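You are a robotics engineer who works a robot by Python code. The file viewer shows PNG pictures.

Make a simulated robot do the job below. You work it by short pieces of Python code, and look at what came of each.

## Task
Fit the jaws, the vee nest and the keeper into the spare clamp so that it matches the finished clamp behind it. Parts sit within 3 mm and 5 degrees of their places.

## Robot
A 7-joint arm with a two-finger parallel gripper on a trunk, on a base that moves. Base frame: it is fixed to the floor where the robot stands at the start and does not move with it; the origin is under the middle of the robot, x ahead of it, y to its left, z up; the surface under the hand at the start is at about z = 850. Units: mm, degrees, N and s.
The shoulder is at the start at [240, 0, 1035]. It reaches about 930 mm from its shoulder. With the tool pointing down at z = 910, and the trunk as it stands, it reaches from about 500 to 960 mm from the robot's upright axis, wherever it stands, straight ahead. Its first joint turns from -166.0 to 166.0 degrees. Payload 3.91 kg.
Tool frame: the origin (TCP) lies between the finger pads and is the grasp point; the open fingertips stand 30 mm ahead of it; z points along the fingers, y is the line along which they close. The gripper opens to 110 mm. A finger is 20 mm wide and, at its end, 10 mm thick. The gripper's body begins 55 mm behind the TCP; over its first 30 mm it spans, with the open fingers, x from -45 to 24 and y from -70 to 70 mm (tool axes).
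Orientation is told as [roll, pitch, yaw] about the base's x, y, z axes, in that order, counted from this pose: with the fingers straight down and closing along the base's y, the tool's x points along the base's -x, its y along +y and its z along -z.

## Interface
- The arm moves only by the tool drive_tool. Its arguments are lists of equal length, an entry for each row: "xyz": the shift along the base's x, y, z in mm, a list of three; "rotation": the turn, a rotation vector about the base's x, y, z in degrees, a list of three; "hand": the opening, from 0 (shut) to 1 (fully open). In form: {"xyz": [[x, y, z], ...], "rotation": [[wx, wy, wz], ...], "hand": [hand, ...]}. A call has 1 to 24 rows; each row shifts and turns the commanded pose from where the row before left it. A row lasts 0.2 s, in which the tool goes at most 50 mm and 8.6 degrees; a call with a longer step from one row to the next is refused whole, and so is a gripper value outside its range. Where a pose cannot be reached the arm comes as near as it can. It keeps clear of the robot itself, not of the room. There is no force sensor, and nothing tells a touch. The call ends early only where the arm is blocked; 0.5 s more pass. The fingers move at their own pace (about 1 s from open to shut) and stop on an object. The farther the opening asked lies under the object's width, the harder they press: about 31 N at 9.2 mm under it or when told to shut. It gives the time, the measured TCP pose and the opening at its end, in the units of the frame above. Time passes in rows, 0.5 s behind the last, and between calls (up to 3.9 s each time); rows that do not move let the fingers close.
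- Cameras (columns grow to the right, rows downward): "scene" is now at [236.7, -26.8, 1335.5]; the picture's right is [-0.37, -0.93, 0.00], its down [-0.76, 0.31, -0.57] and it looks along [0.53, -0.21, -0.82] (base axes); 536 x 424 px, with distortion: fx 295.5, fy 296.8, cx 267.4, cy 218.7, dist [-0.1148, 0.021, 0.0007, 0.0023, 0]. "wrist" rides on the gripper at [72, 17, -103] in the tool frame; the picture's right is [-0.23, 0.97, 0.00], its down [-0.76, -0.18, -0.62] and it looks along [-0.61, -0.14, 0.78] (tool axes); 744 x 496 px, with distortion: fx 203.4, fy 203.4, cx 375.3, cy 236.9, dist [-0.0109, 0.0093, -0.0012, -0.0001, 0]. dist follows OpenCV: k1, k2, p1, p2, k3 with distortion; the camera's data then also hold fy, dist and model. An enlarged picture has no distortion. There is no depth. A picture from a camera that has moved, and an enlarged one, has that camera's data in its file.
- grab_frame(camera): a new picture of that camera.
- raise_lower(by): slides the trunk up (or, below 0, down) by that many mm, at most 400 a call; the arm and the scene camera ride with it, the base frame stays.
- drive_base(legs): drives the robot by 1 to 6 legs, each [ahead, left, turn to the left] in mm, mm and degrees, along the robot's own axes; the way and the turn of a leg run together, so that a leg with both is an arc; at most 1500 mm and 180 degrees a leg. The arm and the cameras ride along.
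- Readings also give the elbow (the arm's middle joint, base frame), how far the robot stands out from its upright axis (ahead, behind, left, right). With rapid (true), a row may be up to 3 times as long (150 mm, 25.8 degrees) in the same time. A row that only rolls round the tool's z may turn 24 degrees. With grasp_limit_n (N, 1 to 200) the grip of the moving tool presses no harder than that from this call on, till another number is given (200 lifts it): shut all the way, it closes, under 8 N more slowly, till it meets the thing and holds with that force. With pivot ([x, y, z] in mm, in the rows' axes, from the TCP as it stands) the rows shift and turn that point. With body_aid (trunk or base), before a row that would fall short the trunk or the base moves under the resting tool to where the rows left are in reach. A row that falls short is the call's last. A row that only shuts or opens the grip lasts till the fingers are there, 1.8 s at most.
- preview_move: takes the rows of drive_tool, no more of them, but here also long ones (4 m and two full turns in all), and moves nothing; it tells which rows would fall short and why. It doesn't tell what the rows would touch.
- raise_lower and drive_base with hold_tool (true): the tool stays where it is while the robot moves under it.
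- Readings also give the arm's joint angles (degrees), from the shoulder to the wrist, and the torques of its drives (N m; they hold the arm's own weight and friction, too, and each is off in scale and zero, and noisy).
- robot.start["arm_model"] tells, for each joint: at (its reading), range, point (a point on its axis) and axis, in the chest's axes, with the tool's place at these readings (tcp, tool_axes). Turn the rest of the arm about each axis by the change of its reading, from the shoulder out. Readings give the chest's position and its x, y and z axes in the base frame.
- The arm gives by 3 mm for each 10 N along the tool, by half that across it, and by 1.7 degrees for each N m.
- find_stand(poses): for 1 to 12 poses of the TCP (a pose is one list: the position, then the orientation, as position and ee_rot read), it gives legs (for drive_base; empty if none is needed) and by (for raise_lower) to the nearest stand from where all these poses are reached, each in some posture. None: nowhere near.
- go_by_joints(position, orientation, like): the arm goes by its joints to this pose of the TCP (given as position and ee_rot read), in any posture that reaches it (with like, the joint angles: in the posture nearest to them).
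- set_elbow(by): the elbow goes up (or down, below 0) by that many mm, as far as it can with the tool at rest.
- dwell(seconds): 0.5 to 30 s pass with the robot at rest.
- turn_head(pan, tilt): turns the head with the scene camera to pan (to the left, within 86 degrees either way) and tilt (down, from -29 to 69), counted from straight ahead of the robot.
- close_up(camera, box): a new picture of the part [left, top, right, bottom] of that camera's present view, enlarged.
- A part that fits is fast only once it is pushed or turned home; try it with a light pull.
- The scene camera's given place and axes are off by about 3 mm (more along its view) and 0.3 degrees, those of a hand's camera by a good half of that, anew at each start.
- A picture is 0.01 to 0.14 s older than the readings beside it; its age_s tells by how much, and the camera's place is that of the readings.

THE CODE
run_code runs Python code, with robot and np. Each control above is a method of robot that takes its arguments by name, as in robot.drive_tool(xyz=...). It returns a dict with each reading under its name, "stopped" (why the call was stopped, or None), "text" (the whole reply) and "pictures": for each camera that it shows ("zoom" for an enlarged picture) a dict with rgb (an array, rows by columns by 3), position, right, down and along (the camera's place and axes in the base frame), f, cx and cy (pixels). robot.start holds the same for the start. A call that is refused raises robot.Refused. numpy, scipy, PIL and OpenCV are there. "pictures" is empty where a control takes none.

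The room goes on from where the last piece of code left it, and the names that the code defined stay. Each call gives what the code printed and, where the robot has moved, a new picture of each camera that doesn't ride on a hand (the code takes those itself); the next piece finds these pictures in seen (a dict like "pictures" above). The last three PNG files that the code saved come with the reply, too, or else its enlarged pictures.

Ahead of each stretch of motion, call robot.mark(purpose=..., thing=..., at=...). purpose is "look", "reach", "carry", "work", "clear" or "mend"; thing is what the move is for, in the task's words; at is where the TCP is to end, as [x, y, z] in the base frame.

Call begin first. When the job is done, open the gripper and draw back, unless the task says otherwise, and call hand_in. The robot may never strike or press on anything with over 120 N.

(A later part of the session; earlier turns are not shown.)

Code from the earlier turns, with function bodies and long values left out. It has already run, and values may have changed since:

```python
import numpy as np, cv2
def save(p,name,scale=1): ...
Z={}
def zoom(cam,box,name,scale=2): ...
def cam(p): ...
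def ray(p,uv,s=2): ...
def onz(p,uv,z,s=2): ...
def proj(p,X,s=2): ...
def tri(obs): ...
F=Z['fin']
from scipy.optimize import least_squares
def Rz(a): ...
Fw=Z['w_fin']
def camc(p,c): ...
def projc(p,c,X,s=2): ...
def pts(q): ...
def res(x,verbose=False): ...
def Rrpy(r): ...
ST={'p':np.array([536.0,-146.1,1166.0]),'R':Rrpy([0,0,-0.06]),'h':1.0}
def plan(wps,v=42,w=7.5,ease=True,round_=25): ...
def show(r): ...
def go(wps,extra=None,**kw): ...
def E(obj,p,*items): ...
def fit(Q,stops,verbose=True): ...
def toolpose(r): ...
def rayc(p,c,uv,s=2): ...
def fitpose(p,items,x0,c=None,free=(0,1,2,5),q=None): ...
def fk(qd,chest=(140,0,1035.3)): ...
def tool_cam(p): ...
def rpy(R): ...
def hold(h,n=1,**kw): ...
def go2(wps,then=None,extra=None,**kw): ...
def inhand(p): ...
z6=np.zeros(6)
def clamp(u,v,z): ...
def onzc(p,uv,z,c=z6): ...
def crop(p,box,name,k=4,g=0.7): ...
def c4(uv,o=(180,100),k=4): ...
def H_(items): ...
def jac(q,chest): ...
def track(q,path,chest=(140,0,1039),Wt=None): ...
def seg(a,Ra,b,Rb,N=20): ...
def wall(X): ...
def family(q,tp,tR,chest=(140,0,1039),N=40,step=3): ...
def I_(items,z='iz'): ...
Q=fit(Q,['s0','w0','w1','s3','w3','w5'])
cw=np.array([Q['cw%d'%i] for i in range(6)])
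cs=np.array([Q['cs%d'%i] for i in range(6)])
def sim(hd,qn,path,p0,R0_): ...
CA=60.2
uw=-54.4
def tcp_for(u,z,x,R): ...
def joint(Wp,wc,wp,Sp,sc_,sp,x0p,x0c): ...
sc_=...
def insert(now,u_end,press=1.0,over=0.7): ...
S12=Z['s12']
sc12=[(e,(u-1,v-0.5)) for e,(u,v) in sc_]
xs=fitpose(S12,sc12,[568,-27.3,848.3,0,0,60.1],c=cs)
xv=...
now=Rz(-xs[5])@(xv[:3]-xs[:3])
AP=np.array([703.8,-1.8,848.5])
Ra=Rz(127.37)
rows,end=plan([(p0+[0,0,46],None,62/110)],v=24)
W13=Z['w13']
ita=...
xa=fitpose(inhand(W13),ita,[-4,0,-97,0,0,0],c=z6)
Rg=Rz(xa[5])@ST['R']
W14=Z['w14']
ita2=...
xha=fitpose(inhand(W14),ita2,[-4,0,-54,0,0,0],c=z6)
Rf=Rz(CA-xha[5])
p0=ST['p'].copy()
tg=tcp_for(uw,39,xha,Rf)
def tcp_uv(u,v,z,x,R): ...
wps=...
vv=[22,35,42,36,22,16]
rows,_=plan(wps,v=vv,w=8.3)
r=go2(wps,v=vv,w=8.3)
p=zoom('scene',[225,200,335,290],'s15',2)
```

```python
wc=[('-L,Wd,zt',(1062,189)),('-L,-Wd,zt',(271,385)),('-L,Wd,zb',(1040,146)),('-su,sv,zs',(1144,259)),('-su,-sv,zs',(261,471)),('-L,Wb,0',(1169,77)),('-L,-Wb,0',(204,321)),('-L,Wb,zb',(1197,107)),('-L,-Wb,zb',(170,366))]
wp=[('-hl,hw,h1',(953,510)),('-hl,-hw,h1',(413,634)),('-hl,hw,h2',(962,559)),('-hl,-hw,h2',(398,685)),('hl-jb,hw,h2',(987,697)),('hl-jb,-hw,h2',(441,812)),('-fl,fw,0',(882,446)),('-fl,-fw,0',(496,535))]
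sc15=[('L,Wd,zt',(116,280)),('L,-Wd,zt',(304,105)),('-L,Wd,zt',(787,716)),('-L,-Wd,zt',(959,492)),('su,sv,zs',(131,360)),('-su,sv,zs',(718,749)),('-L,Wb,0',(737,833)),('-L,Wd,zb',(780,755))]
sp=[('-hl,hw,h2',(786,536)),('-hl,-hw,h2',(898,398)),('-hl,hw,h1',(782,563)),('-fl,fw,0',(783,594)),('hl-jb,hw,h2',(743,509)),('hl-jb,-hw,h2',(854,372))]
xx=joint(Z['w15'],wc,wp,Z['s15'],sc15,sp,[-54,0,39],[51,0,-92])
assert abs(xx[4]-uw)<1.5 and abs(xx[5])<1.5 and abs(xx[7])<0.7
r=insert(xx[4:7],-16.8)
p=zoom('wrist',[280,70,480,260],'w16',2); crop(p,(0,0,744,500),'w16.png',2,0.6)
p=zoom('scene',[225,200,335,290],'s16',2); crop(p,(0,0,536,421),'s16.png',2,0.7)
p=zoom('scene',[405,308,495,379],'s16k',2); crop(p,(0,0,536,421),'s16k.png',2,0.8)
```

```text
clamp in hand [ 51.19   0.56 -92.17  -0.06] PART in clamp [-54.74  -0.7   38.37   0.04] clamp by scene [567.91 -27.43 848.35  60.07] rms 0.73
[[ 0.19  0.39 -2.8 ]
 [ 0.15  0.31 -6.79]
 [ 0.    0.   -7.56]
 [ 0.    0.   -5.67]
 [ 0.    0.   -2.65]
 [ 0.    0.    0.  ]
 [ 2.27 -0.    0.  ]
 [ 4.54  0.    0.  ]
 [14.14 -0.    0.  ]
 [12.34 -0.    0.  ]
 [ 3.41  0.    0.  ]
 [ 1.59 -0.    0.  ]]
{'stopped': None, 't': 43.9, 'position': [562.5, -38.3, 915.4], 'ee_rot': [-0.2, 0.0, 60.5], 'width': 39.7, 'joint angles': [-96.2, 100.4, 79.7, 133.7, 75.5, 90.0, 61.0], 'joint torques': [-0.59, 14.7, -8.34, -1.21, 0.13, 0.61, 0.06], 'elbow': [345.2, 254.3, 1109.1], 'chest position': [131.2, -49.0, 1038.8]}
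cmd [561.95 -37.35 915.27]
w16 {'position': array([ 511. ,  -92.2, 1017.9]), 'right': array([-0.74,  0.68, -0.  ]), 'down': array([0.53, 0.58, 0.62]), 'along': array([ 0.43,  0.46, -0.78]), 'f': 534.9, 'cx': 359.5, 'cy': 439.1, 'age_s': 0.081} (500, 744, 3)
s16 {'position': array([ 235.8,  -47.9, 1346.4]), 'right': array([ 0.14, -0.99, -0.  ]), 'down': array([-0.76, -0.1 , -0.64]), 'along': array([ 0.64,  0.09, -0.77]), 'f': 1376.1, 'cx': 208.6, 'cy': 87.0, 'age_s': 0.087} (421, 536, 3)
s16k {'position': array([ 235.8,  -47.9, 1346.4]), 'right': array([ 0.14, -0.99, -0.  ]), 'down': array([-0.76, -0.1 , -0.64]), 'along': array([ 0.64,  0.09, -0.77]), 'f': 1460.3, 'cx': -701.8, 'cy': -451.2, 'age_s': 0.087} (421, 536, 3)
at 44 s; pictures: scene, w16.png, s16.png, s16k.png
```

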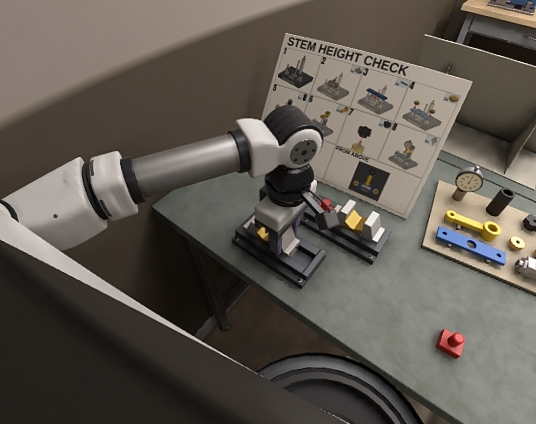

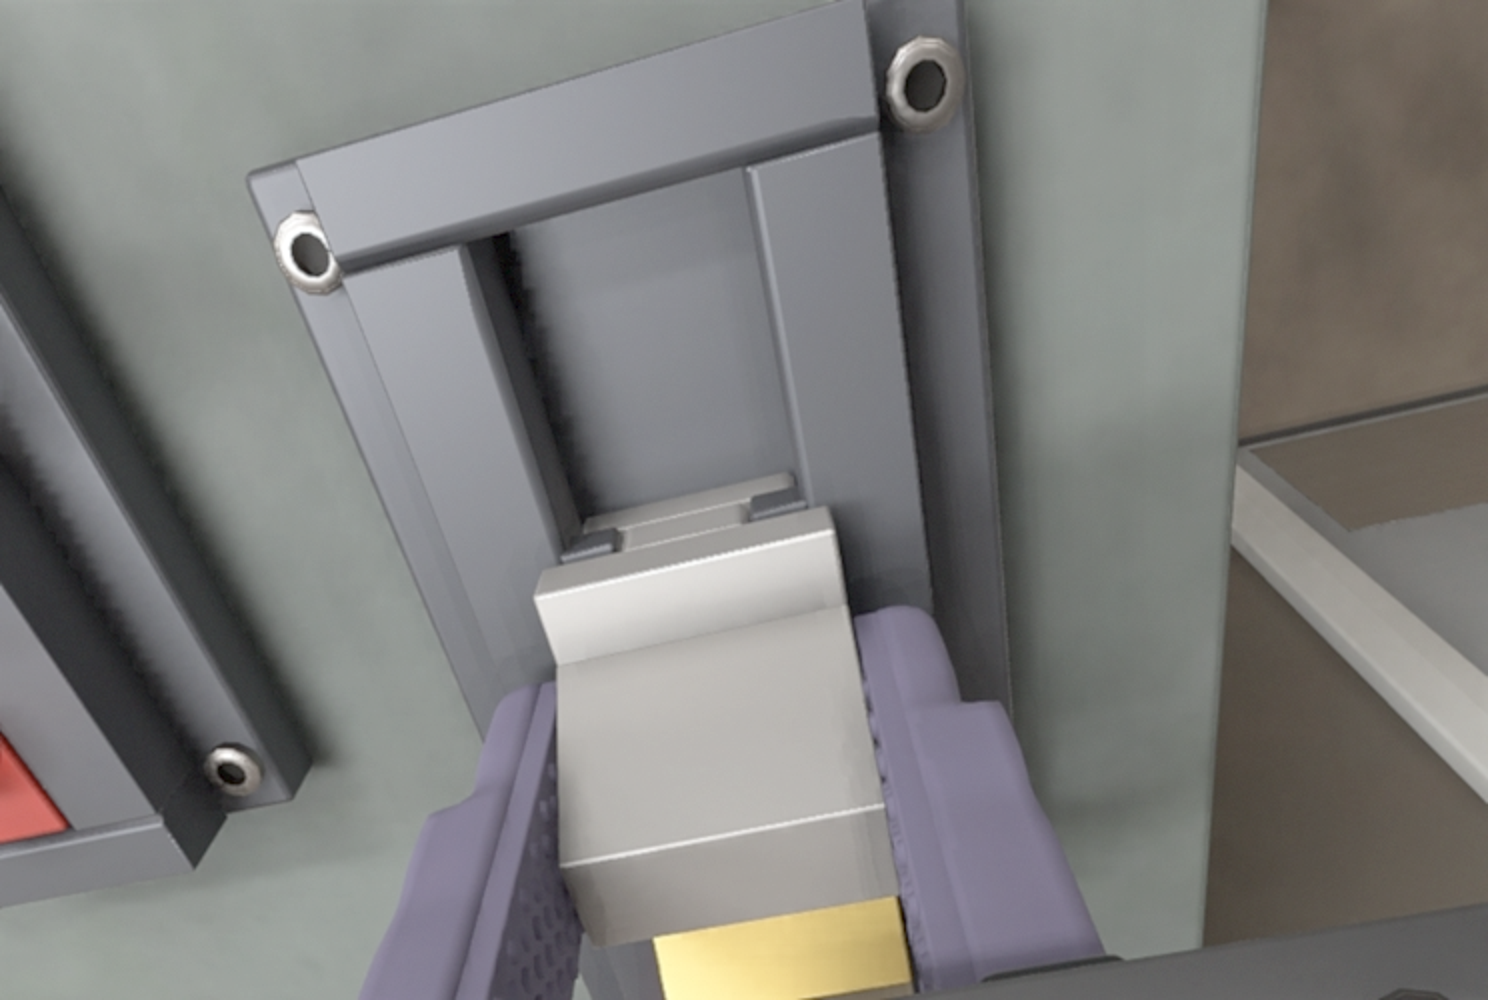

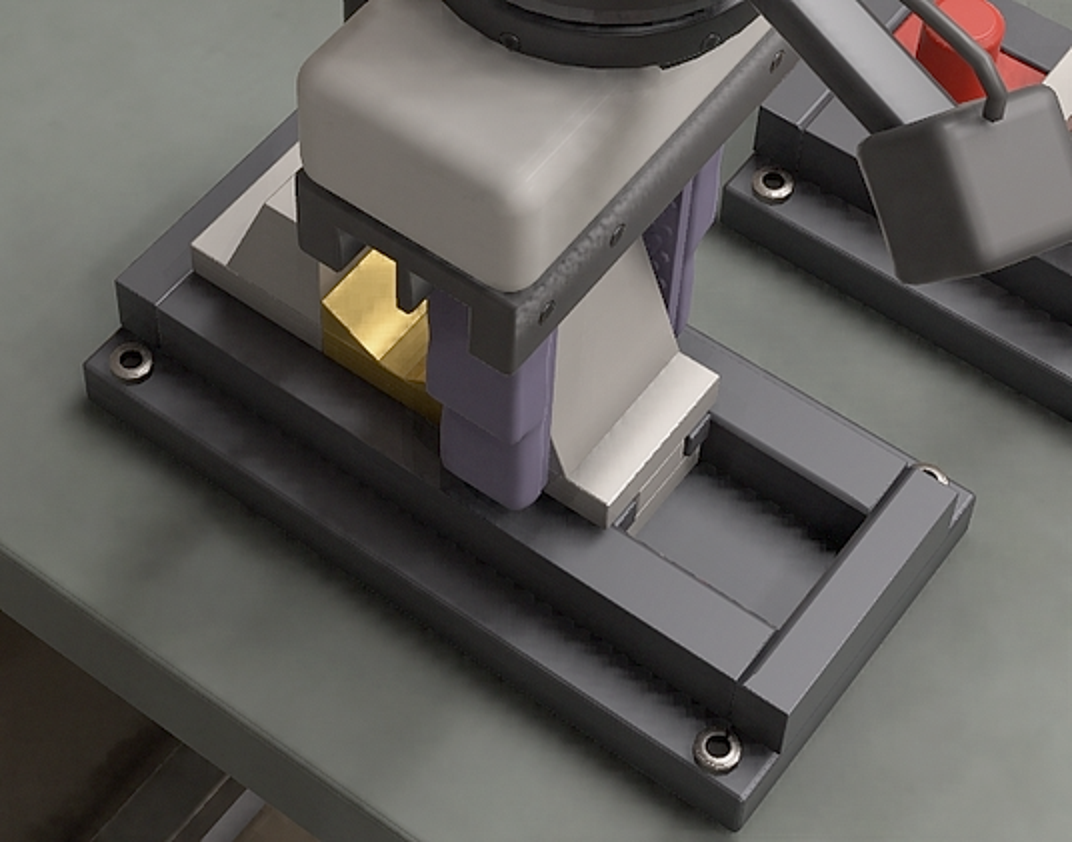

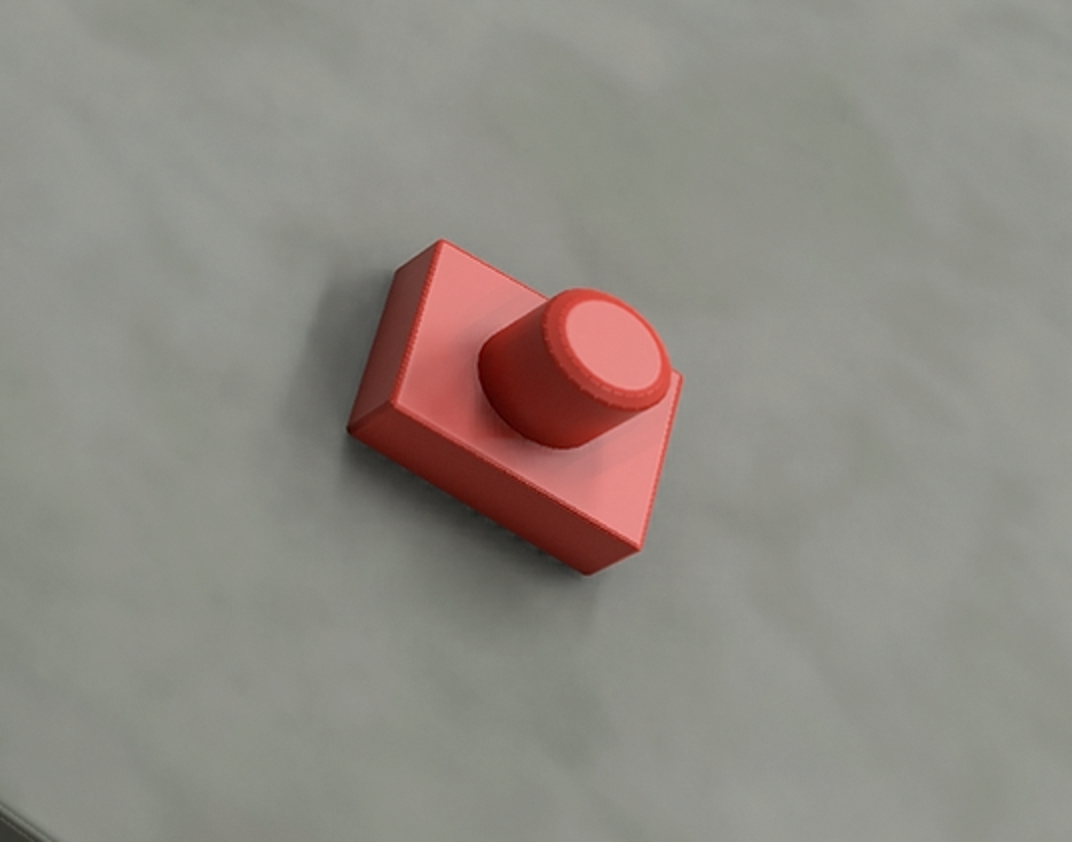

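```python
S16=Z['s16']
xs=fitpose(S16,sc15,[568,-27.3,848.3,0,0,60.1],c=cs)
xv=fitpose(S16,[('-hl,hw,h2',(608,505)),('-hl,-hw,h2',(720,376)),('-hl,hw,h1',(606,530)),('hl-jb,hw,h2',(567,479)),('hl-jb,-hw,h2',(680,351))],[560,-42,xs[2]+13.9,0,0,60],c=cs,free=(0,1,5))
now=Rz(-xs[5])@(xv[:3]-xs[:3]); print('jaw 2',now,xv[5]-xs[5])
xk=fitpose(Z['s16k'],[('kl,-kw,kh',(441,238)),('kl,kw,kh',(393,403)),('-kl,kw,kh',(642,551)),('-kl,-kw,kh',(684,374)),('kl,kw,0',(346,430)),('-kl,kw,0',(588,577)),('kl,-kw,0',(395,271)),('0,0,kt',(615,346))],[412,-333,848.5,0,0,62],c=cs)
assert abs(now[0]+17.1)<0.8
KP=np.array([413.3,-333.3,848.2]); Rk=Rz(62.15)
tg=KP+[0,0,37+30+14]
p0=ST['p'].copy()
robot.mark(purpose='clear',thing='second jaw',at=[float(a) for a in p0+[0,0,42]])
rows,end=plan([(p0+[0,0,42],None,54/110)],v=24)
rows={'xyz':[[0,0,0]]+rows['xyz'],'rotation':[[0,0,0]]+rows['rotation'],'hand':[54/110]*(1+len(rows['hand']))}
r=robot.drive_tool(**rows); ST['p'],ST['R'],ST['h']=end; show(r)
robot.mark(purpose='reach',thing='keeper',at=[float(a) for a in KP+[0,0,49]])
wps=[(ST['p']+Rz(CA)@[-50,0,3],None,None),(tg+[11,22,16],Rk,42/110),(tg,None,None)]
rows,_=plan(wps,v=[40,45,22]); print(len(rows['hand']),robot.preview_move(**rows)['text'])
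r=go2(wps,v=[40,45,22])
p=zoom('wrist',[300,130,450,230],'w17',2)
p=zoom('scene',[225,200,335,290],'s17',2); crop(p,(0,0,536,421),'s17.png',2,0.7)
```

```text
pose [567.56 -27.57 848.89   0.     0.    60.08] rms 0.4
pose [559.18 -42.   862.79   0.     0.    60.  ] rms 0.18
jaw 2 [-16.69   0.06  13.9 ] -0.07725422203665744
pose [ 411.41 -330.67  852.42    0.      0.     62.3 ] rms 0.58
{'stopped': None, 't': 45.7, 'position': [560.8, -37.8, 956.1], 'ee_rot': [-0.3, 0.0, 60.5], 'width': 53.8, 'joint angles': [-96.5, 102.8, 73.7, 131.7, 69.8, 93.0, 61.8], 'joint torques': [0.6, 15.23, -9.19, -2.41, -0.05, 0.22, -0.02], 'elbow': [341.8, 247.1, 1127.4], 'chest position': [131.3, -48.9, 1038.8]}
10 every row is in reach
{'stopped': None, 't': 48.4, 'position': [412.8, -334.1, 927.1], 'ee_rot': [0.0, 0.0, 62.1], 'width': 41.8, 'joint angles': [-39.6, 109.7, 79.3, 137.5, 69.0, 82.4, -0.5], 'joint torques': [0.41, 14.55, -8.75, -2.31, -0.13, 0.27, -0.09], 'elbow': [553.6, -1.2, 1168.8], 'chest position': [132.0, -48.2, 1039.9]}
cmd [ 413.3 -333.3  929.2] [ 0.    0.   62.15]
w17 {'position': array([ 363.3, -388.7, 1030.1]), 'right': array([-0.75,  0.66, -0.  ]), 'down': array([0.51, 0.59, 0.62]), 'along': array([ 0.41,  0.47, -0.78]), 'f': 1007.0, 'cx': 373.1, 'cy': 531.8, 'age_s': 0.077} (500, 744, 3)
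s17 {'position': array([ 236. ,  -47.8, 1347.3]), 'right': array([ 0.14, -0.99,  0.  ]), 'down': array([-0.76, -0.1 , -0.64]), 'along': array([ 0.64,  0.09, -0.77]), 'f': 1376.1, 'cx': 208.6, 'cy': 87.0, 'age_s': 0.083} (421, 536, 3)
at 48 s; pictures: scene, w17.png, s17.png
```

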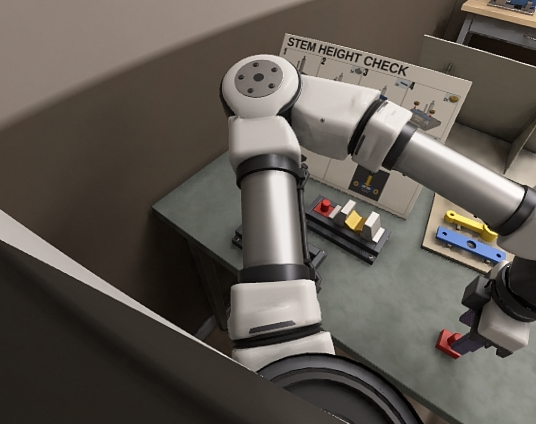

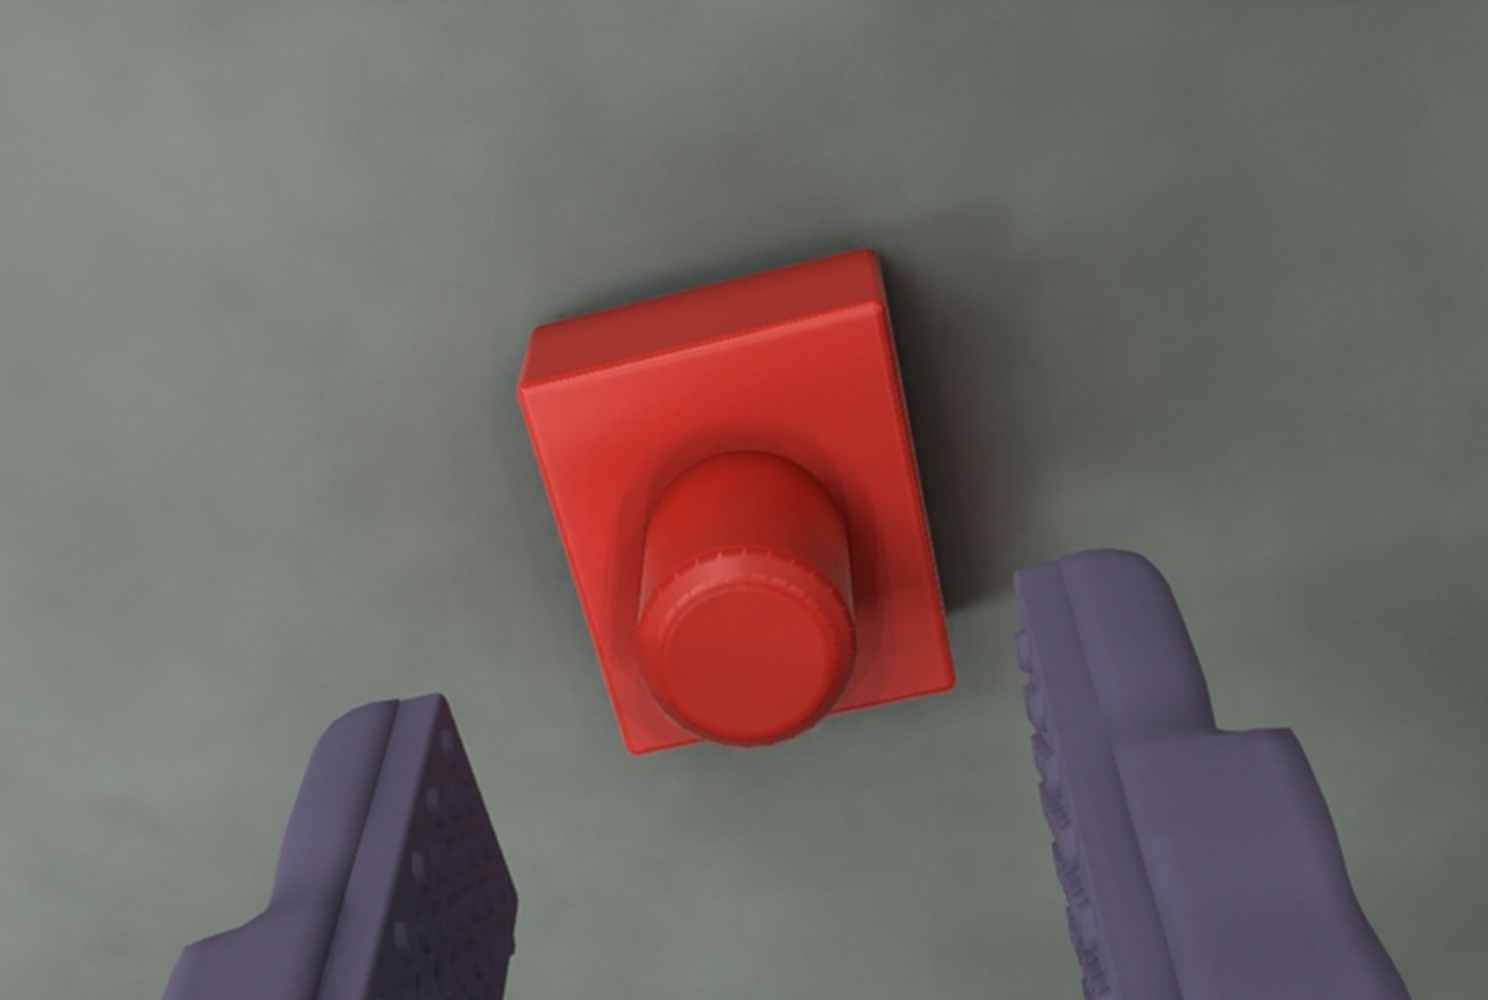

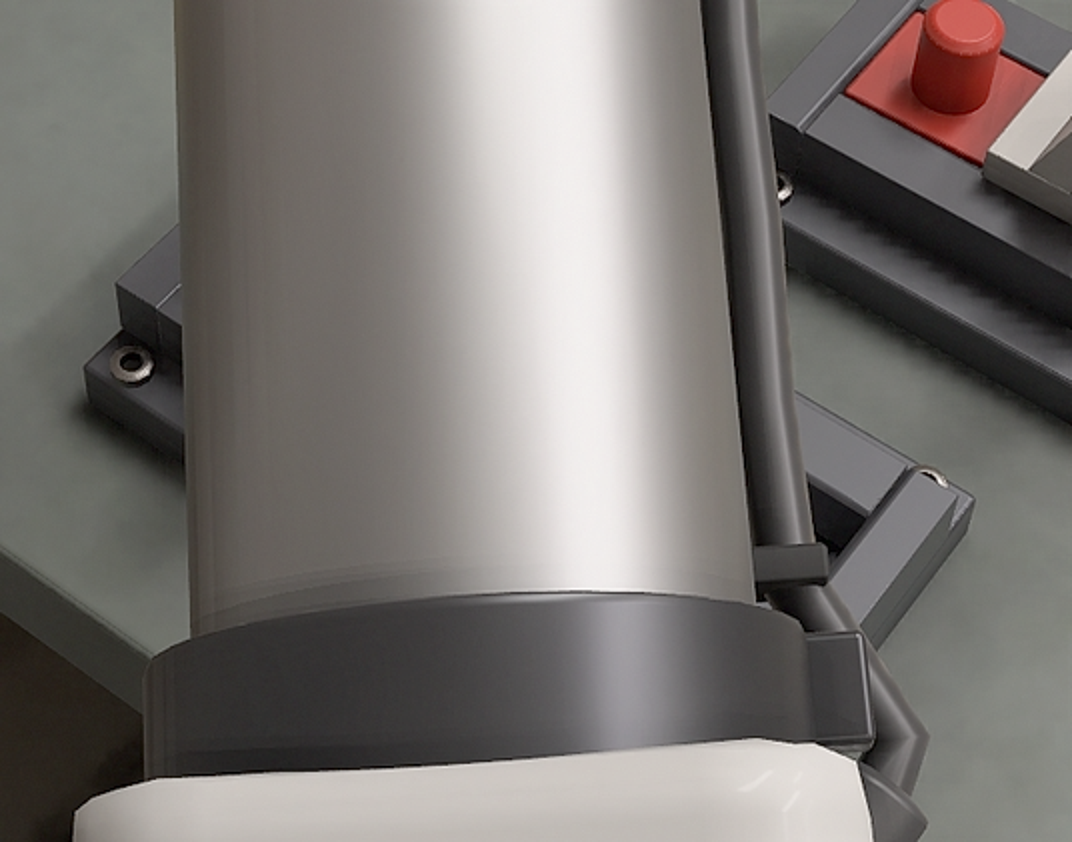

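```python
W17=Z['w17']
itk=[('-kl,kw,kh',(884,301)),('-kl,-kw,kh',(517,386)),('kl,kw,kh',(957,688)),('kl,-kw,kh',(631,757)),('-kl,kw,0',(876,246)),('-kl,-kw,0',(533,326)),('0,0,kt',(748,661))]
xk=fitpose(inhand(W17),itk,[0,0,-81,0,0,0],c=z6)
Q2=dict(Q); Q2.update(kl=18.1,kw=15.75,kh=15.3)
xk=fitpose(inhand(W17),itk,[0,0,-81,0,0,0],c=z6,q=Q2)
for e,uv in itk[:4]: print(onzc(inhand(W17),uv,-80.9+15.3))
Q.update(kl=18.1,kw=15.75)
assert np.abs(xk[:2]).max()<4 and abs(xk[2]+81)<2.5
tg=ST['p']+ST['R']@(xk[:3]+[0,0,49.5]); Rg=Rz(xk[5])@ST['R']; print(tg)
r=go2([(tg,Rg,None)],then=0.0,v=13)
p=zoom('wrist',[300,130,450,230],'w18',2)
```

```text
pose [  0.24   0.08 -78.79   0.     0.     0.11] rms 0.41
pose [  0.84  -0.06 -80.17   0.     0.     0.09] rms 0.47
[-17.11  15.56 -65.6 ]
[-17.15 -15.95 -65.6 ]
[ 19.28  15.68 -65.6 ]
[ 19.52 -15.84 -65.6 ]
[ 413.75 -332.59  898.53]
{'stopped': None, 't': 50.6, 'position': [413.1, -331.9, 898.0], 'ee_rot': [0.1, 0.0, 62.4], 'width': 16.7, 'joint angles': [-38.8, 108.3, 84.6, 138.9, 73.8, 79.8, -2.0], 'joint torques': [0.32, 14.16, -8.66, -1.91, -0.09, 0.17, -0.03], 'elbow': [555.7, -4.8, 1157.2], 'chest position': [132.0, -48.1, 1039.9]}
cmd [ 413.75 -332.59  898.53] [ 0.    0.   62.24]
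w18 {'position': array([ 364.6, -387.4, 1000.4]), 'right': array([-0.76,  0.65,  0.  ]), 'down': array([0.51, 0.59, 0.62]), 'along': array([ 0.41,  0.47, -0.78]), 'f': 1007.0, 'cx': 373.1, 'cy': 531.8, 'age_s': 0.076} (500, 744, 3)
at 51 s; pictures: scene, w18.png
```

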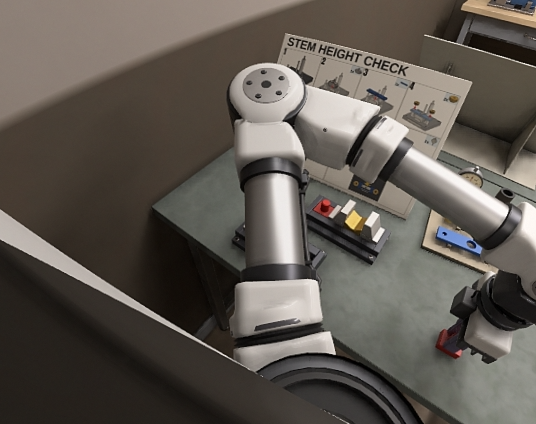

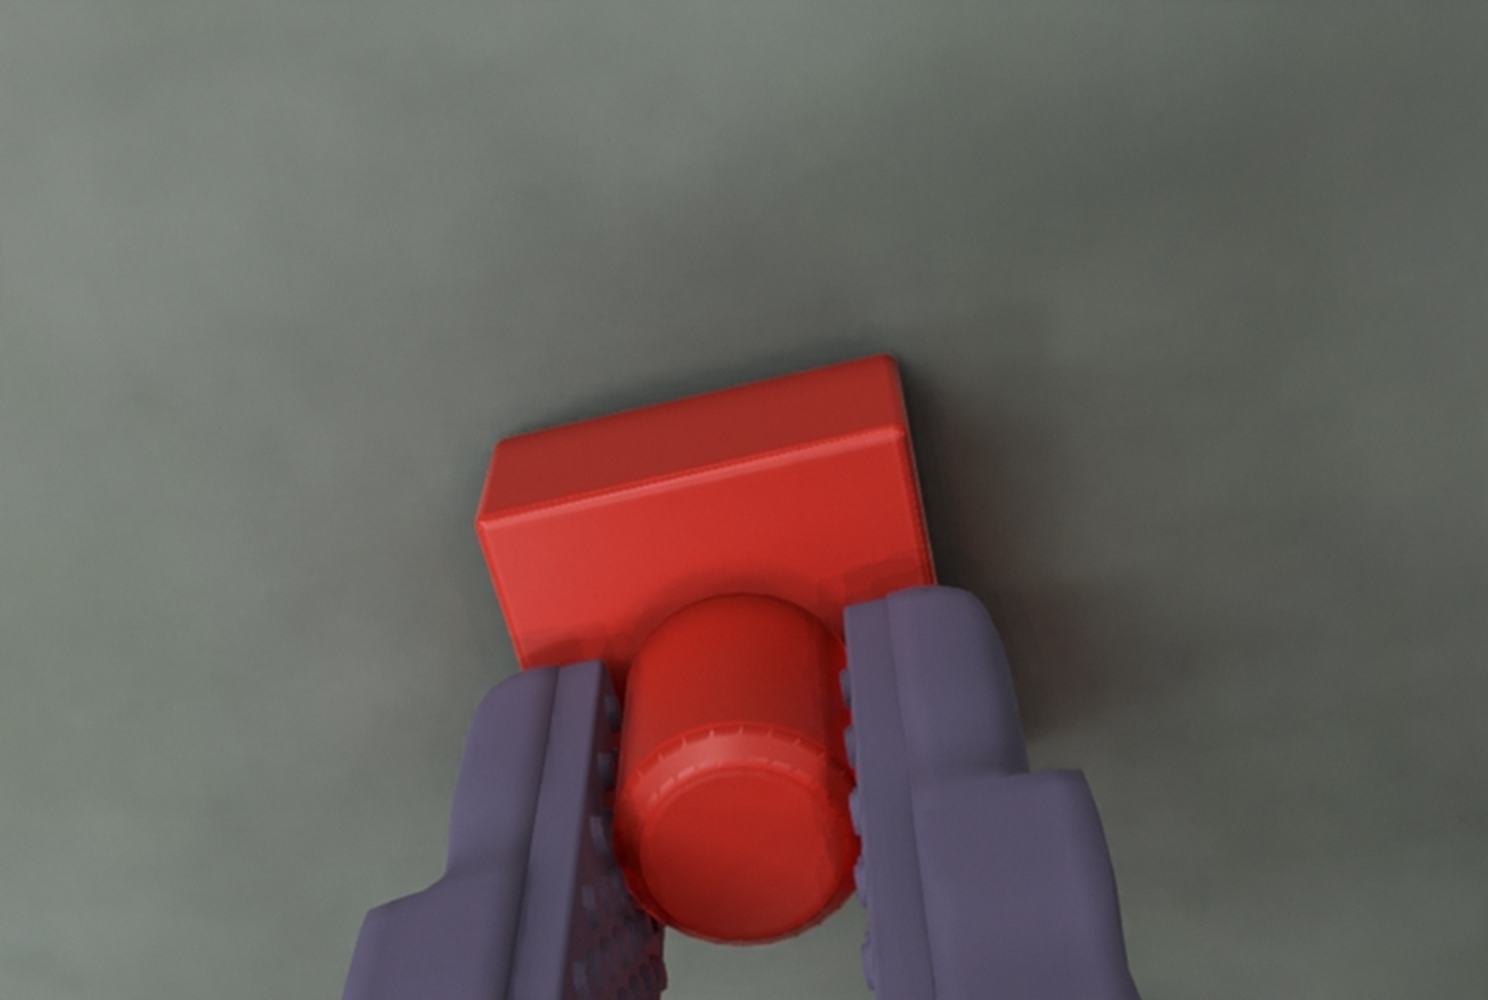

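```python
W18=Z['w18']
itk2=[('-kl,kw,kh',(907,427)),('-kl,-kw,kh',(474,521)),('-kl,kw,0',(895,351)),('-kl,-kw,0',(496,441)),('0,0,kt',(742,855))]
xhk=fitpose(inhand(W18),itk2,[0,0,-49.5,0,0,0],c=z6)
Rf=Rz(CA-xhk[5]); p0=ST['p'].copy(); tg=tcp_for(uw,43,xhk,Rf)
wps=[(p0+[0,0,22],None,None),(p0+[16,32,52],None,None),(tcp_for(uw-16,56,xhk,Rf),Rf,None),(tg+[0,0,6],None,None),(tg,None,None)]
vv=[22,38,44,22,12]
rows,_=plan(wps,v=vv); print(len(rows['hand']),robot.preview_move(**rows)['text'])
robot.mark(purpose='carry',thing='keeper',at=[float(a) for a in tcp_for(uw,13.9,xhk,Rf)])
r=go2(wps,v=vv)
p=zoom('wrist',[300,115,450,215],'w19',2); crop(p,(0,0,744,500),'w19.png',2,0.6)
p=zoom('scene',[225,200,335,290],'s19',2); crop(p,(0,0,536,421),'s19.png',2,0.7)
```

```text
pose [ -0.59  -0.1  -49.31   0.     0.    -0.38] rms 0.36
11 every row is in reach
{'stopped': None, 't': 53.1, 'position': [540.2, -73.3, 940.4], 'ee_rot': [-0.2, -0.2, 60.6], 'width': 16.7, 'joint angles': [-90.8, 96.5, 72.5, 136.5, 73.0, 97.1, 51.7], 'joint torques': [0.5, 15.37, -9.26, -1.67, -0.02, 0.1, -0.11], 'elbow': [375.1, 243.3, 1089.9], 'chest position': [131.6, -48.0, 1038.2]}
cmd [541.81 -73.85 940.41] [ 0.    0.   60.58]
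w19 {'position': array([ 490.1, -127.6, 1043.6]), 'right': array([-0.74,  0.68, -0.  ]), 'down': array([0.53, 0.58, 0.63]), 'along': array([ 0.42,  0.46, -0.78]), 'f': 1007.0, 'cx': 373.1, 'cy': 606.3, 'age_s': 0.073} (500, 744, 3)
s19 {'position': array([ 236. ,  -47.8, 1345.9]), 'right': array([ 0.14, -0.99,  0.  ]), 'down': array([-0.76, -0.1 , -0.64]), 'along': array([ 0.64,  0.09, -0.77]), 'f': 1376.1, 'cx': 208.6, 'cy': 87.0, 'age_s': 0.079} (421, 536, 3)
at 53 s; pictures: scene, w19.png, s19.png
```

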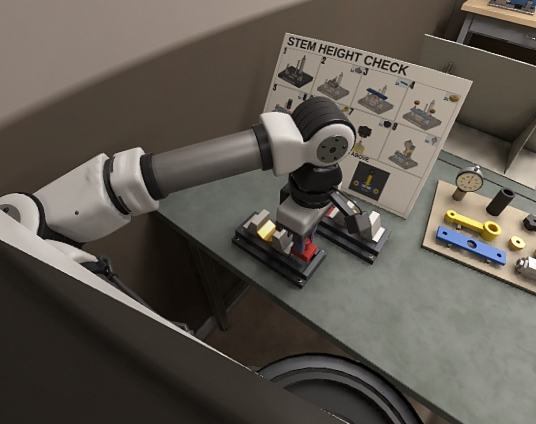

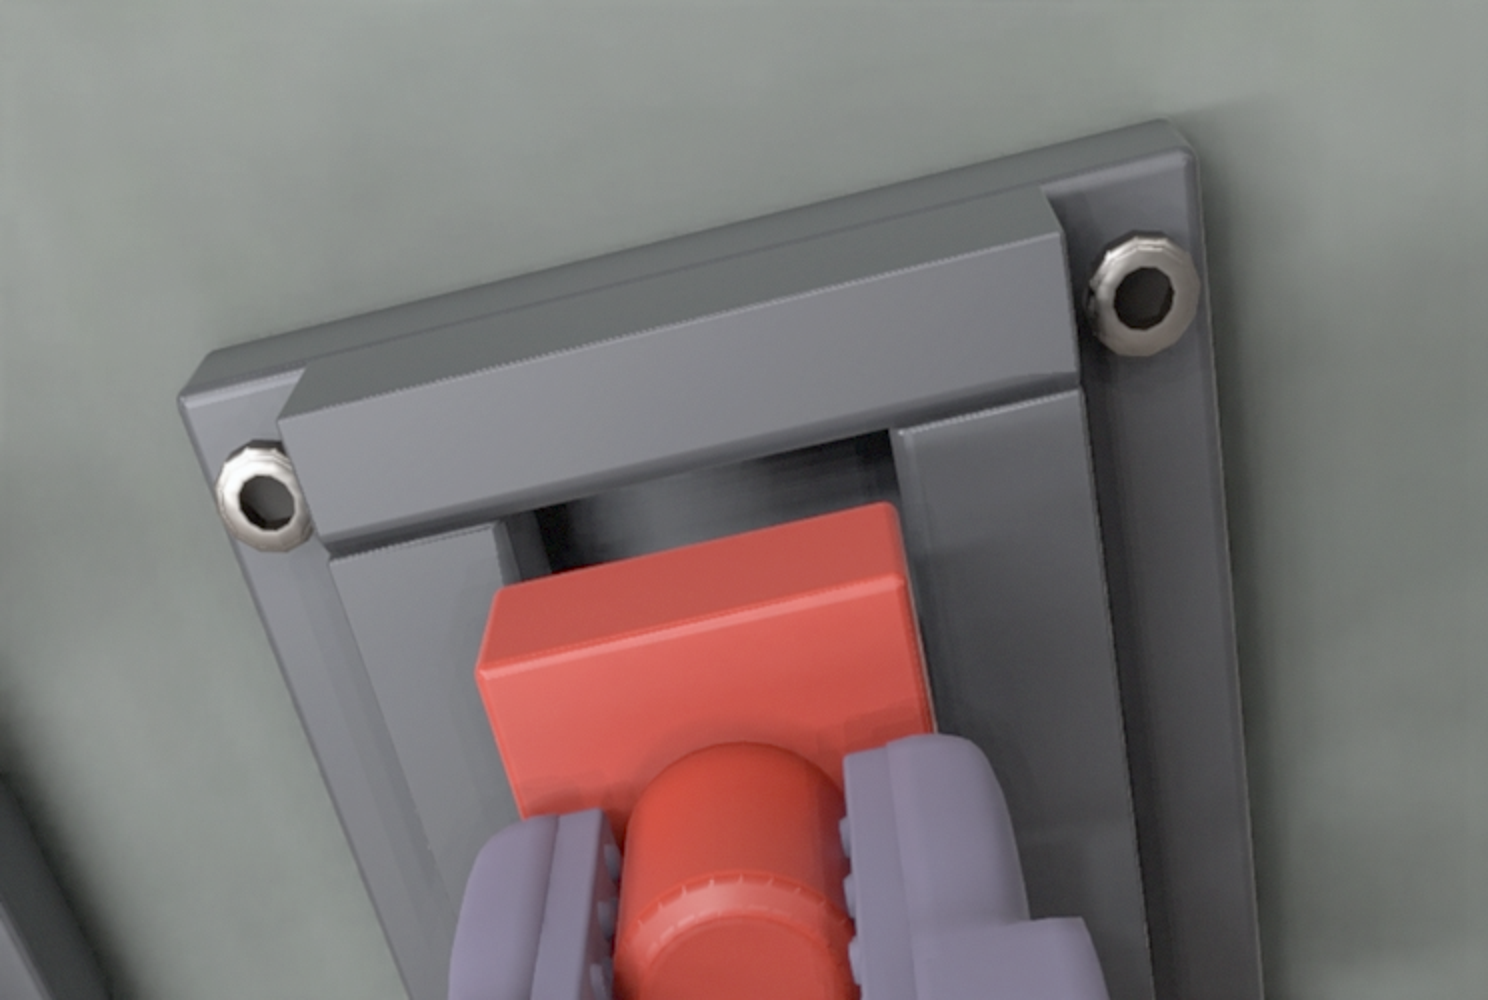

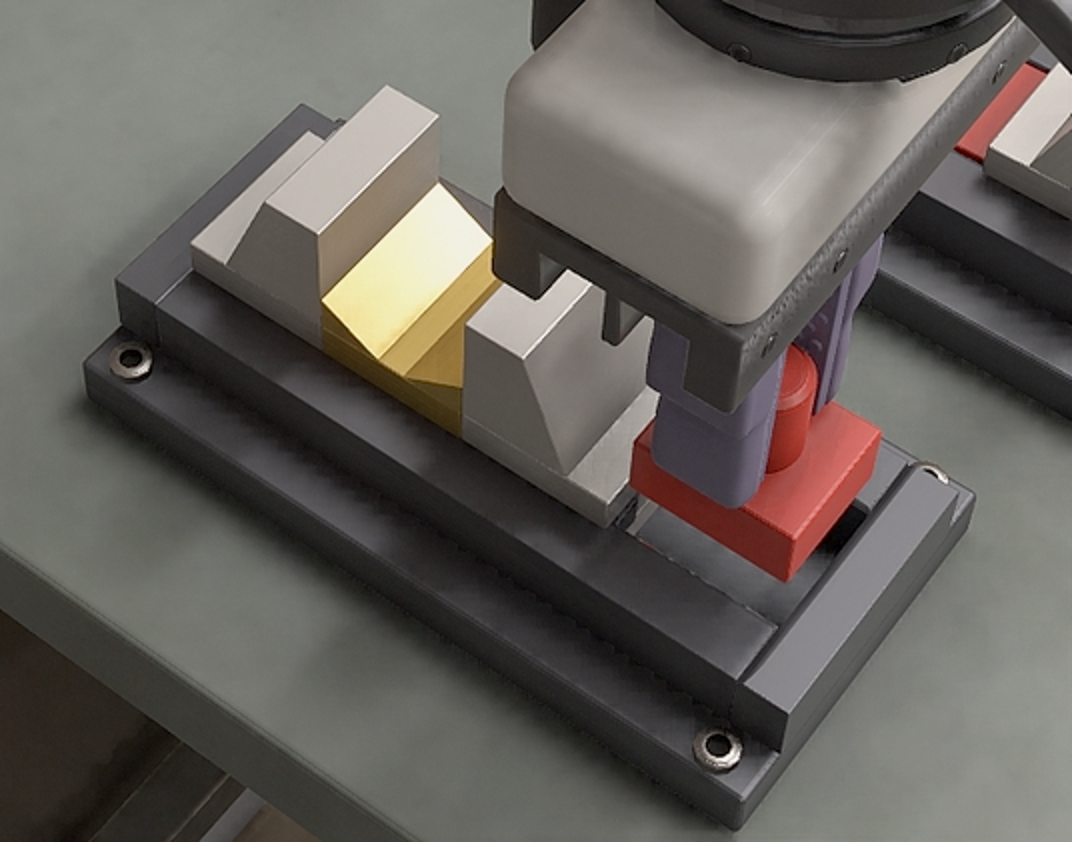

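```python
wc=[('-L,Wd,zt',(1062,231)),('-L,-Wd,zt',(277,419)),('-L,Wd,zb',(1040,186)),('-su,sv,zs',(1143,298)),('-su,-sv,zs',(267,502)),('-L,Wb,0',(1168,117)),('-L,-Wb,0',(210,351)),('-L,Wb,zb',(1196,149)),('-L,-Wb,zb',(176,397))]
wp=[('-kl,kw,kh',(907,576)),('-kl,-kw,kh',(475,670)),('-kl,kw,0',(895,499)),('-kl,-kw,0',(496,590))]
sc19=[('L,Wd,zt',(115,279)),('L,-Wd,zt',(303,104)),('-L,Wd,zt',(787,715)),('-L,-Wd,zt',(959,491)),('su,sv,zs',(131,359)),('-su,sv,zs',(718,748)),('-L,Wb,0',(737,832)),('-L,Wd,zb',(780,754))]
sp=[('-kl,kw,kh',(794,541)),('-kl,-kw,kh',(883,433)),('-kl,kw,0',(787,584)),('kl,kw,kh',(633,443)),('kl,kw,0',(630,485)),('-kl,-kw,0',(873,476))]
xx=joint(Z['w19'],wc,wp,Z['s19'],sc19,sp,[-54,0,43],[54,0,-92])
assert abs(xx[4]-uw)<1.5 and abs(xx[5])<1.5 and abs(xx[7])<0.8
now=xx[4:7]; p0=ST['p'].copy(); Rc=Rz(CA); ut=-54.45
Rn=Rz(-xx[7])@ST['R']
r=go2([(p0+Rc@[ut-now[0],-now[1],-3],Rn,None),(p0+Rc@[ut-now[0],-now[1],13.9-now[2]-1.0],None,None)],v=[4,7])
p=zoom('wrist',[300,115,450,215],'w20',2); crop(p,(0,0,744,500),'w20.png',2,0.6)
p=zoom('scene',[225,200,335,290],'s20',2); crop(p,(0,0,536,421),'s20.png',2,0.7)
```

```text
clamp in hand [ 53.98  -0.24 -92.1   -0.33] PART in clamp [-54.43  -0.15  42.37   0.04] clamp by scene [567.63 -27.47 848.67  60.1 ] rms 0.51
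{'stopped': None, 't': 54.6, 'position': [541.2, -73.0, 911.8], 'ee_rot': [-0.1, -0.1, 60.6], 'width': 16.7, 'joint angles': [-91.0, 94.6, 77.0, 137.9, 77.4, 95.2, 51.5], 'joint torques': [0.46, 14.17, -7.83, -1.1, -0.08, 0.08, -0.03], 'elbow': [376.5, 247.7, 1073.8], 'chest position': [131.4, -48.0, 1038.3]}
cmd [541.68 -73.79 910.94] [ 0.    0.   60.55]
w20 {'position': array([ 490.8, -127.7, 1014.9]), 'right': array([-0.74,  0.68, -0.  ]), 'down': array([0.53, 0.58, 0.62]), 'along': array([ 0.42,  0.46, -0.78]), 'f': 1007.0, 'cx': 373.1, 'cy': 606.3, 'age_s': 0.072} (500, 744, 3)
s20 {'position': array([ 235.8,  -47.7, 1346. ]), 'right': array([ 0.14, -0.99,  0.  ]), 'down': array([-0.76, -0.1 , -0.64]), 'along': array([ 0.64,  0.09, -0.77]), 'f': 1376.1, 'cx': 208.6, 'cy': 87.0, 'age_s': 0.077} (421, 536, 3)
at 55 s; pictures: scene, w20.png, s20.png
```

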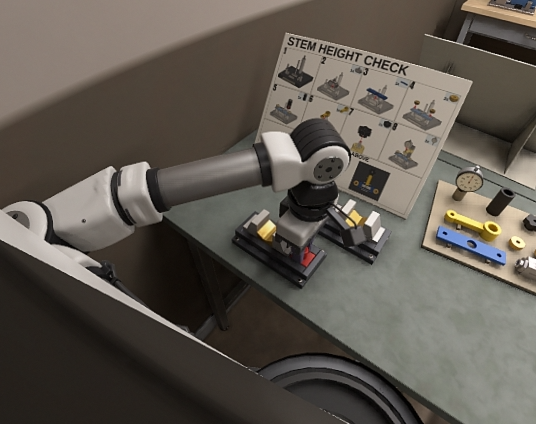

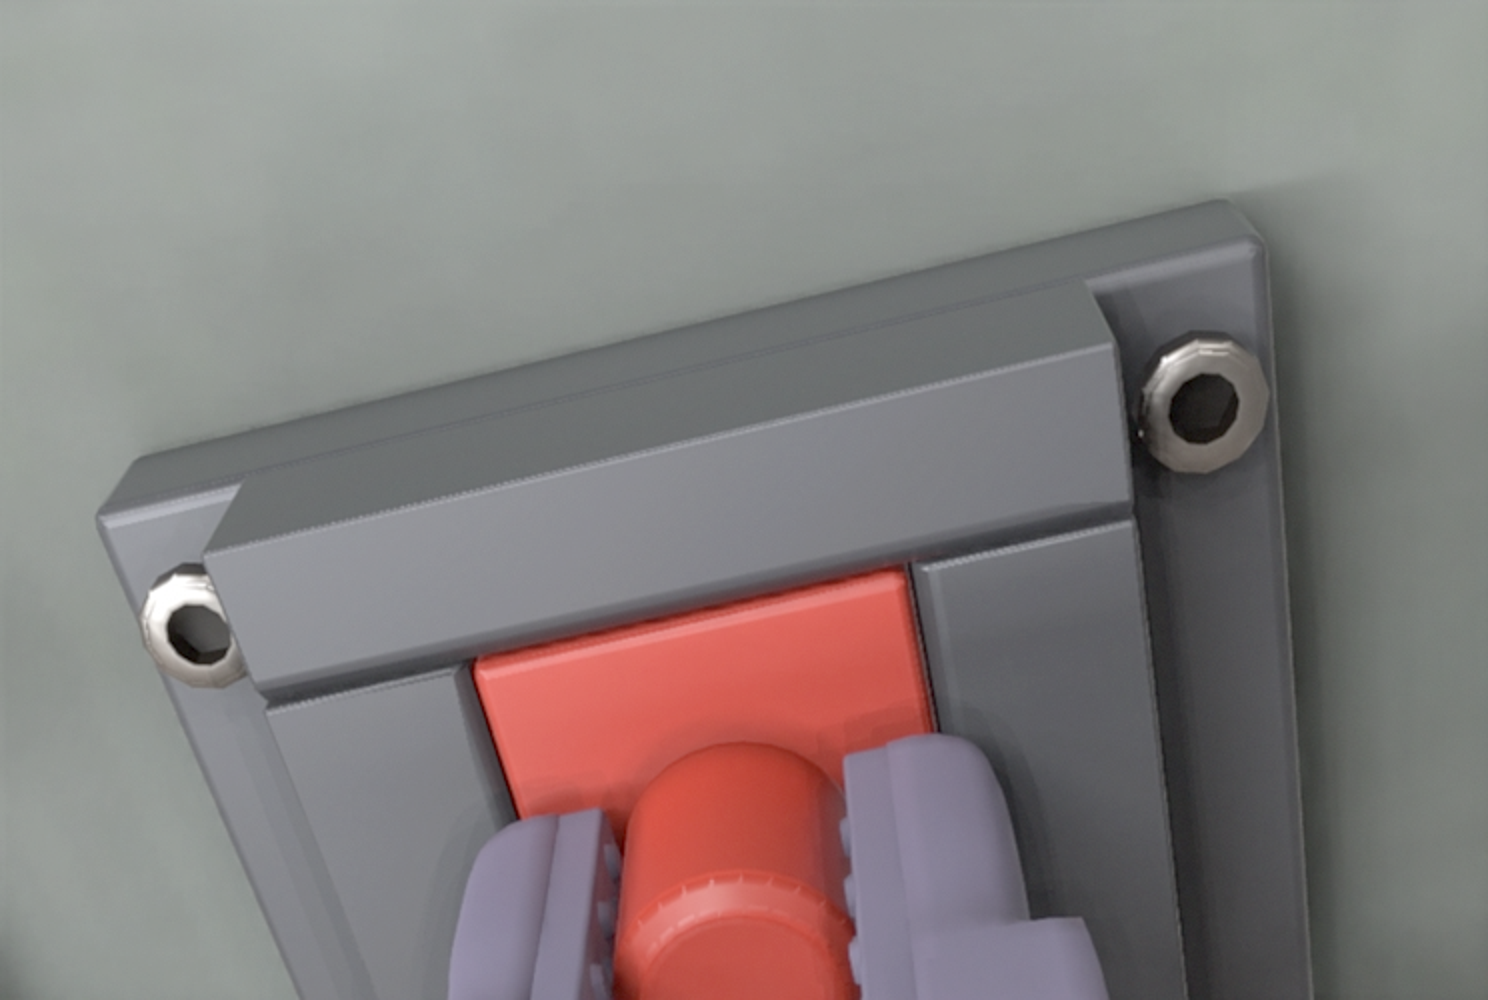

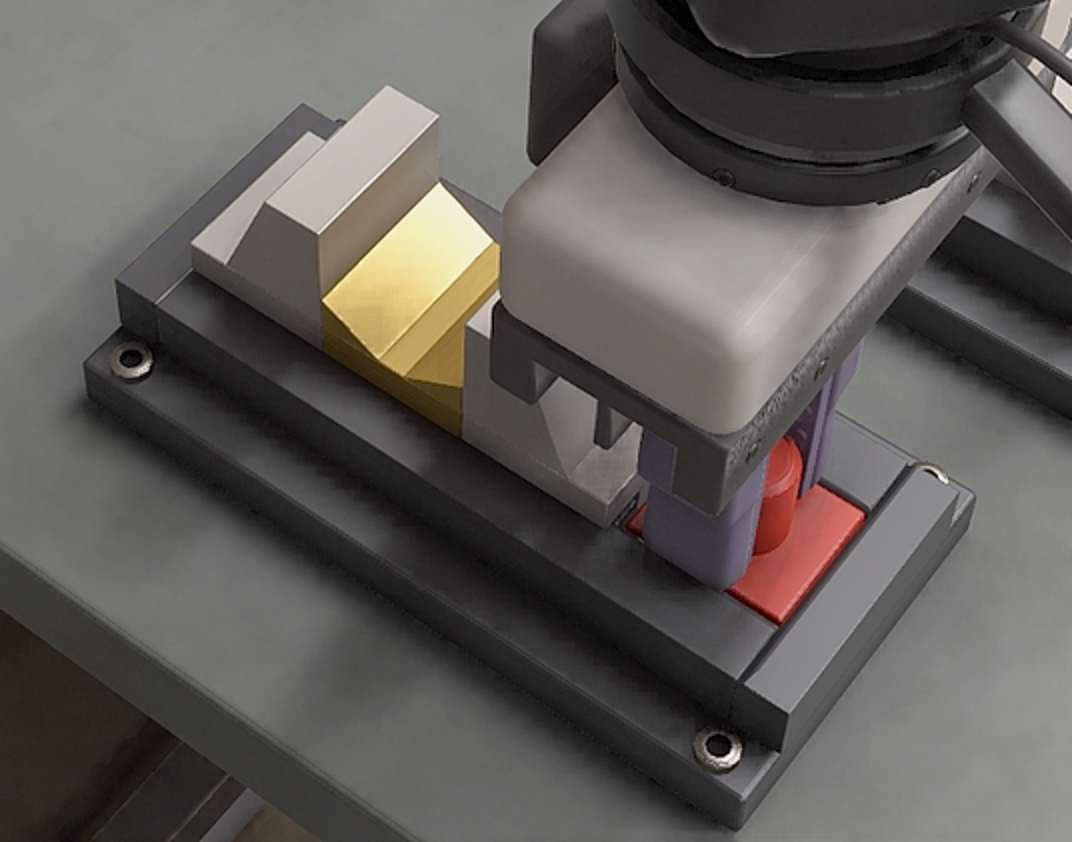

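```python
wc=[('-L,Wd,zt',(1115,342)),('-L,-Wd,zt',(203,553)),('-L,Wd,zb',(1084,281)),('-su,sv,zs',(1204,407)),('-su,-sv,zs',(200,634)),('-L,Wb,0',(1228,196)),('-L,-Wb,0',(137,458)),('-L,Wb,zb',(1263,235)),('-L,-Wb,zb',(94,515))]
wp=[('-kl,kw,kh',(907,568)),('-kl,-kw,kh',(473,661))]
wp=[('-kl,kw,kh',(907,573)),('-kl,-kw,kh',(475,667))]
sp=[('-kl,kw,kh',(779,624)),('-kl,-kw,kh',(867,515)),('kl,kw,kh',(626,525))]
xx=joint(Z['w20'],wc,wp,Z['s20'],sc19,sp,[-54,0,14],[54,0,-63])
# keeper of the finished clamp, from the start pictures
c_s=cs+np.array([Q['ns0_%d'%i] for i in range(6)]); c_w=cw+np.array([Q['nw0_%d'%i] for i in range(6)])
def f(x):
    T=lambda *v: Rz(Q['fa'])@(np.array(v)+x)+[Q['fx'],Q['fy'],Q['t0']]
    o=[(F,c_s,T(-18.1,-15.75,15.3),(158,394)),(F,c_s,T(-18.1,15.75,15.3),(196,269)),(F,c_s,T(0,0,Q['kt']),(261,255)),(Fw,c_w,T(-18.1,-15.75,15.3),(1167,734)),(Fw,c_w,T(-18.1,15.75,15.3),(1092,899)),(Fw,c_w,T(0,0,Q['kt']),(1041,846))]
    return np.concatenate([projc(p,c,X)[0]-uv for p,c,X,uv in o])
s=least_squares(f,[-54,0,14.]); print('finished keeper',s.x,s.fun)
```

```text
clamp in hand [ 54.33  -0.23 -63.72  -0.23] PART in clamp [-54.84  -0.11  13.57  -0.2 ] clamp by scene [567.38 -27.36 849.    60.09] rms 0.47
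finished keeper [-54.05  -0.41  14.49] [ 1.89 -3.51  1.24  1.34 -0.9   1.56 -1.93  0.21  1.38 -3.94  2.57  3.18]
at 55 s; pictures: none, as the robot has not moved
```

```python
p0=ST['p'].copy(); tg=p0+Rz(CA)@[-55,0,130]
robot.mark(purpose='clear',thing='keeper',at=[float(a) for a in tg])
rows,end=plan([(p0+[0,0,50],None,None),(tg,None,None)],v=[24,38])
n=len(rows['hand']); hs=[0.4,0.4]+list(np.linspace(0.4,1.0,n-2))
rows={'xyz':[[0,0,0]]+rows['xyz'],'rotation':[[0,0,0]]+rows['rotation'],'hand':[0.4]+[float(h) for h in hs]}
r=robot.drive_tool(**rows); ST['p'],ST['R'],ST['h']=end[0],end[1],1.0; ST['r']=r; show(r)
p=zoom('scene',[225,185,400,295],'s21a',2); crop(p,(0,0,536,421),'s21a.png',2,0.7)
p=zoom('scene',[225,200,335,290],'s21',2); crop(p,(0,0,536,421),'s21.png',2,0.7)
p=zoom('wrist',[220,110,460,270],'w21',2); crop(p,(0,0,744,500),'w21.png',2,0.7)
```

```text
{'stopped': None, 't': 57.3, 'position': [513.6, -120.5, 1039.7], 'ee_rot': [-0.2, -0.2, 60.6], 'width': 110.0, 'joint angles': [-84.3, 106.1, 57.9, 132.3, 56.3, 101.0, 43.4], 'joint torques': [0.04, 13.4, -7.62, -4.13, 0.02, 0.07, 0.01], 'elbow': [399.9, 211.2, 1157.4], 'chest position': [131.5, -48.0, 1038.2]}
s21a {'position': array([ 236. ,  -47.7, 1345.9]), 'right': array([ 0.14, -0.99,  0.  ]), 'down': array([-0.76, -0.1 , -0.64]), 'along': array([ 0.64,  0.09, -0.77]), 'f': 884.2, 'cx': 128.2, 'cy': 145.0, 'age_s': 0.075} (421, 536, 3)
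s21 {'position': array([ 236. ,  -47.7, 1345.9]), 'right': array([ 0.14, -0.99,  0.  ]), 'down': array([-0.76, -0.1 , -0.64]), 'along': array([ 0.64,  0.09, -0.77]), 'f': 1376.1, 'cx': 208.6, 'cy': 87.0, 'age_s': 0.075} (421, 536, 3)
w21 {'position': array([ 462.9, -174.5, 1142.6]), 'right': array([-0.74,  0.68, -0.  ]), 'down': array([0.53, 0.58, 0.63]), 'along': array([ 0.43,  0.46, -0.78]), 'f': 628.5, 'cx': 481.5, 'cy': 394.8, 'age_s': 0.07} (500, 744, 3)
at 57 s; pictures: scene, s21a.png, s21.png, w21.png
```

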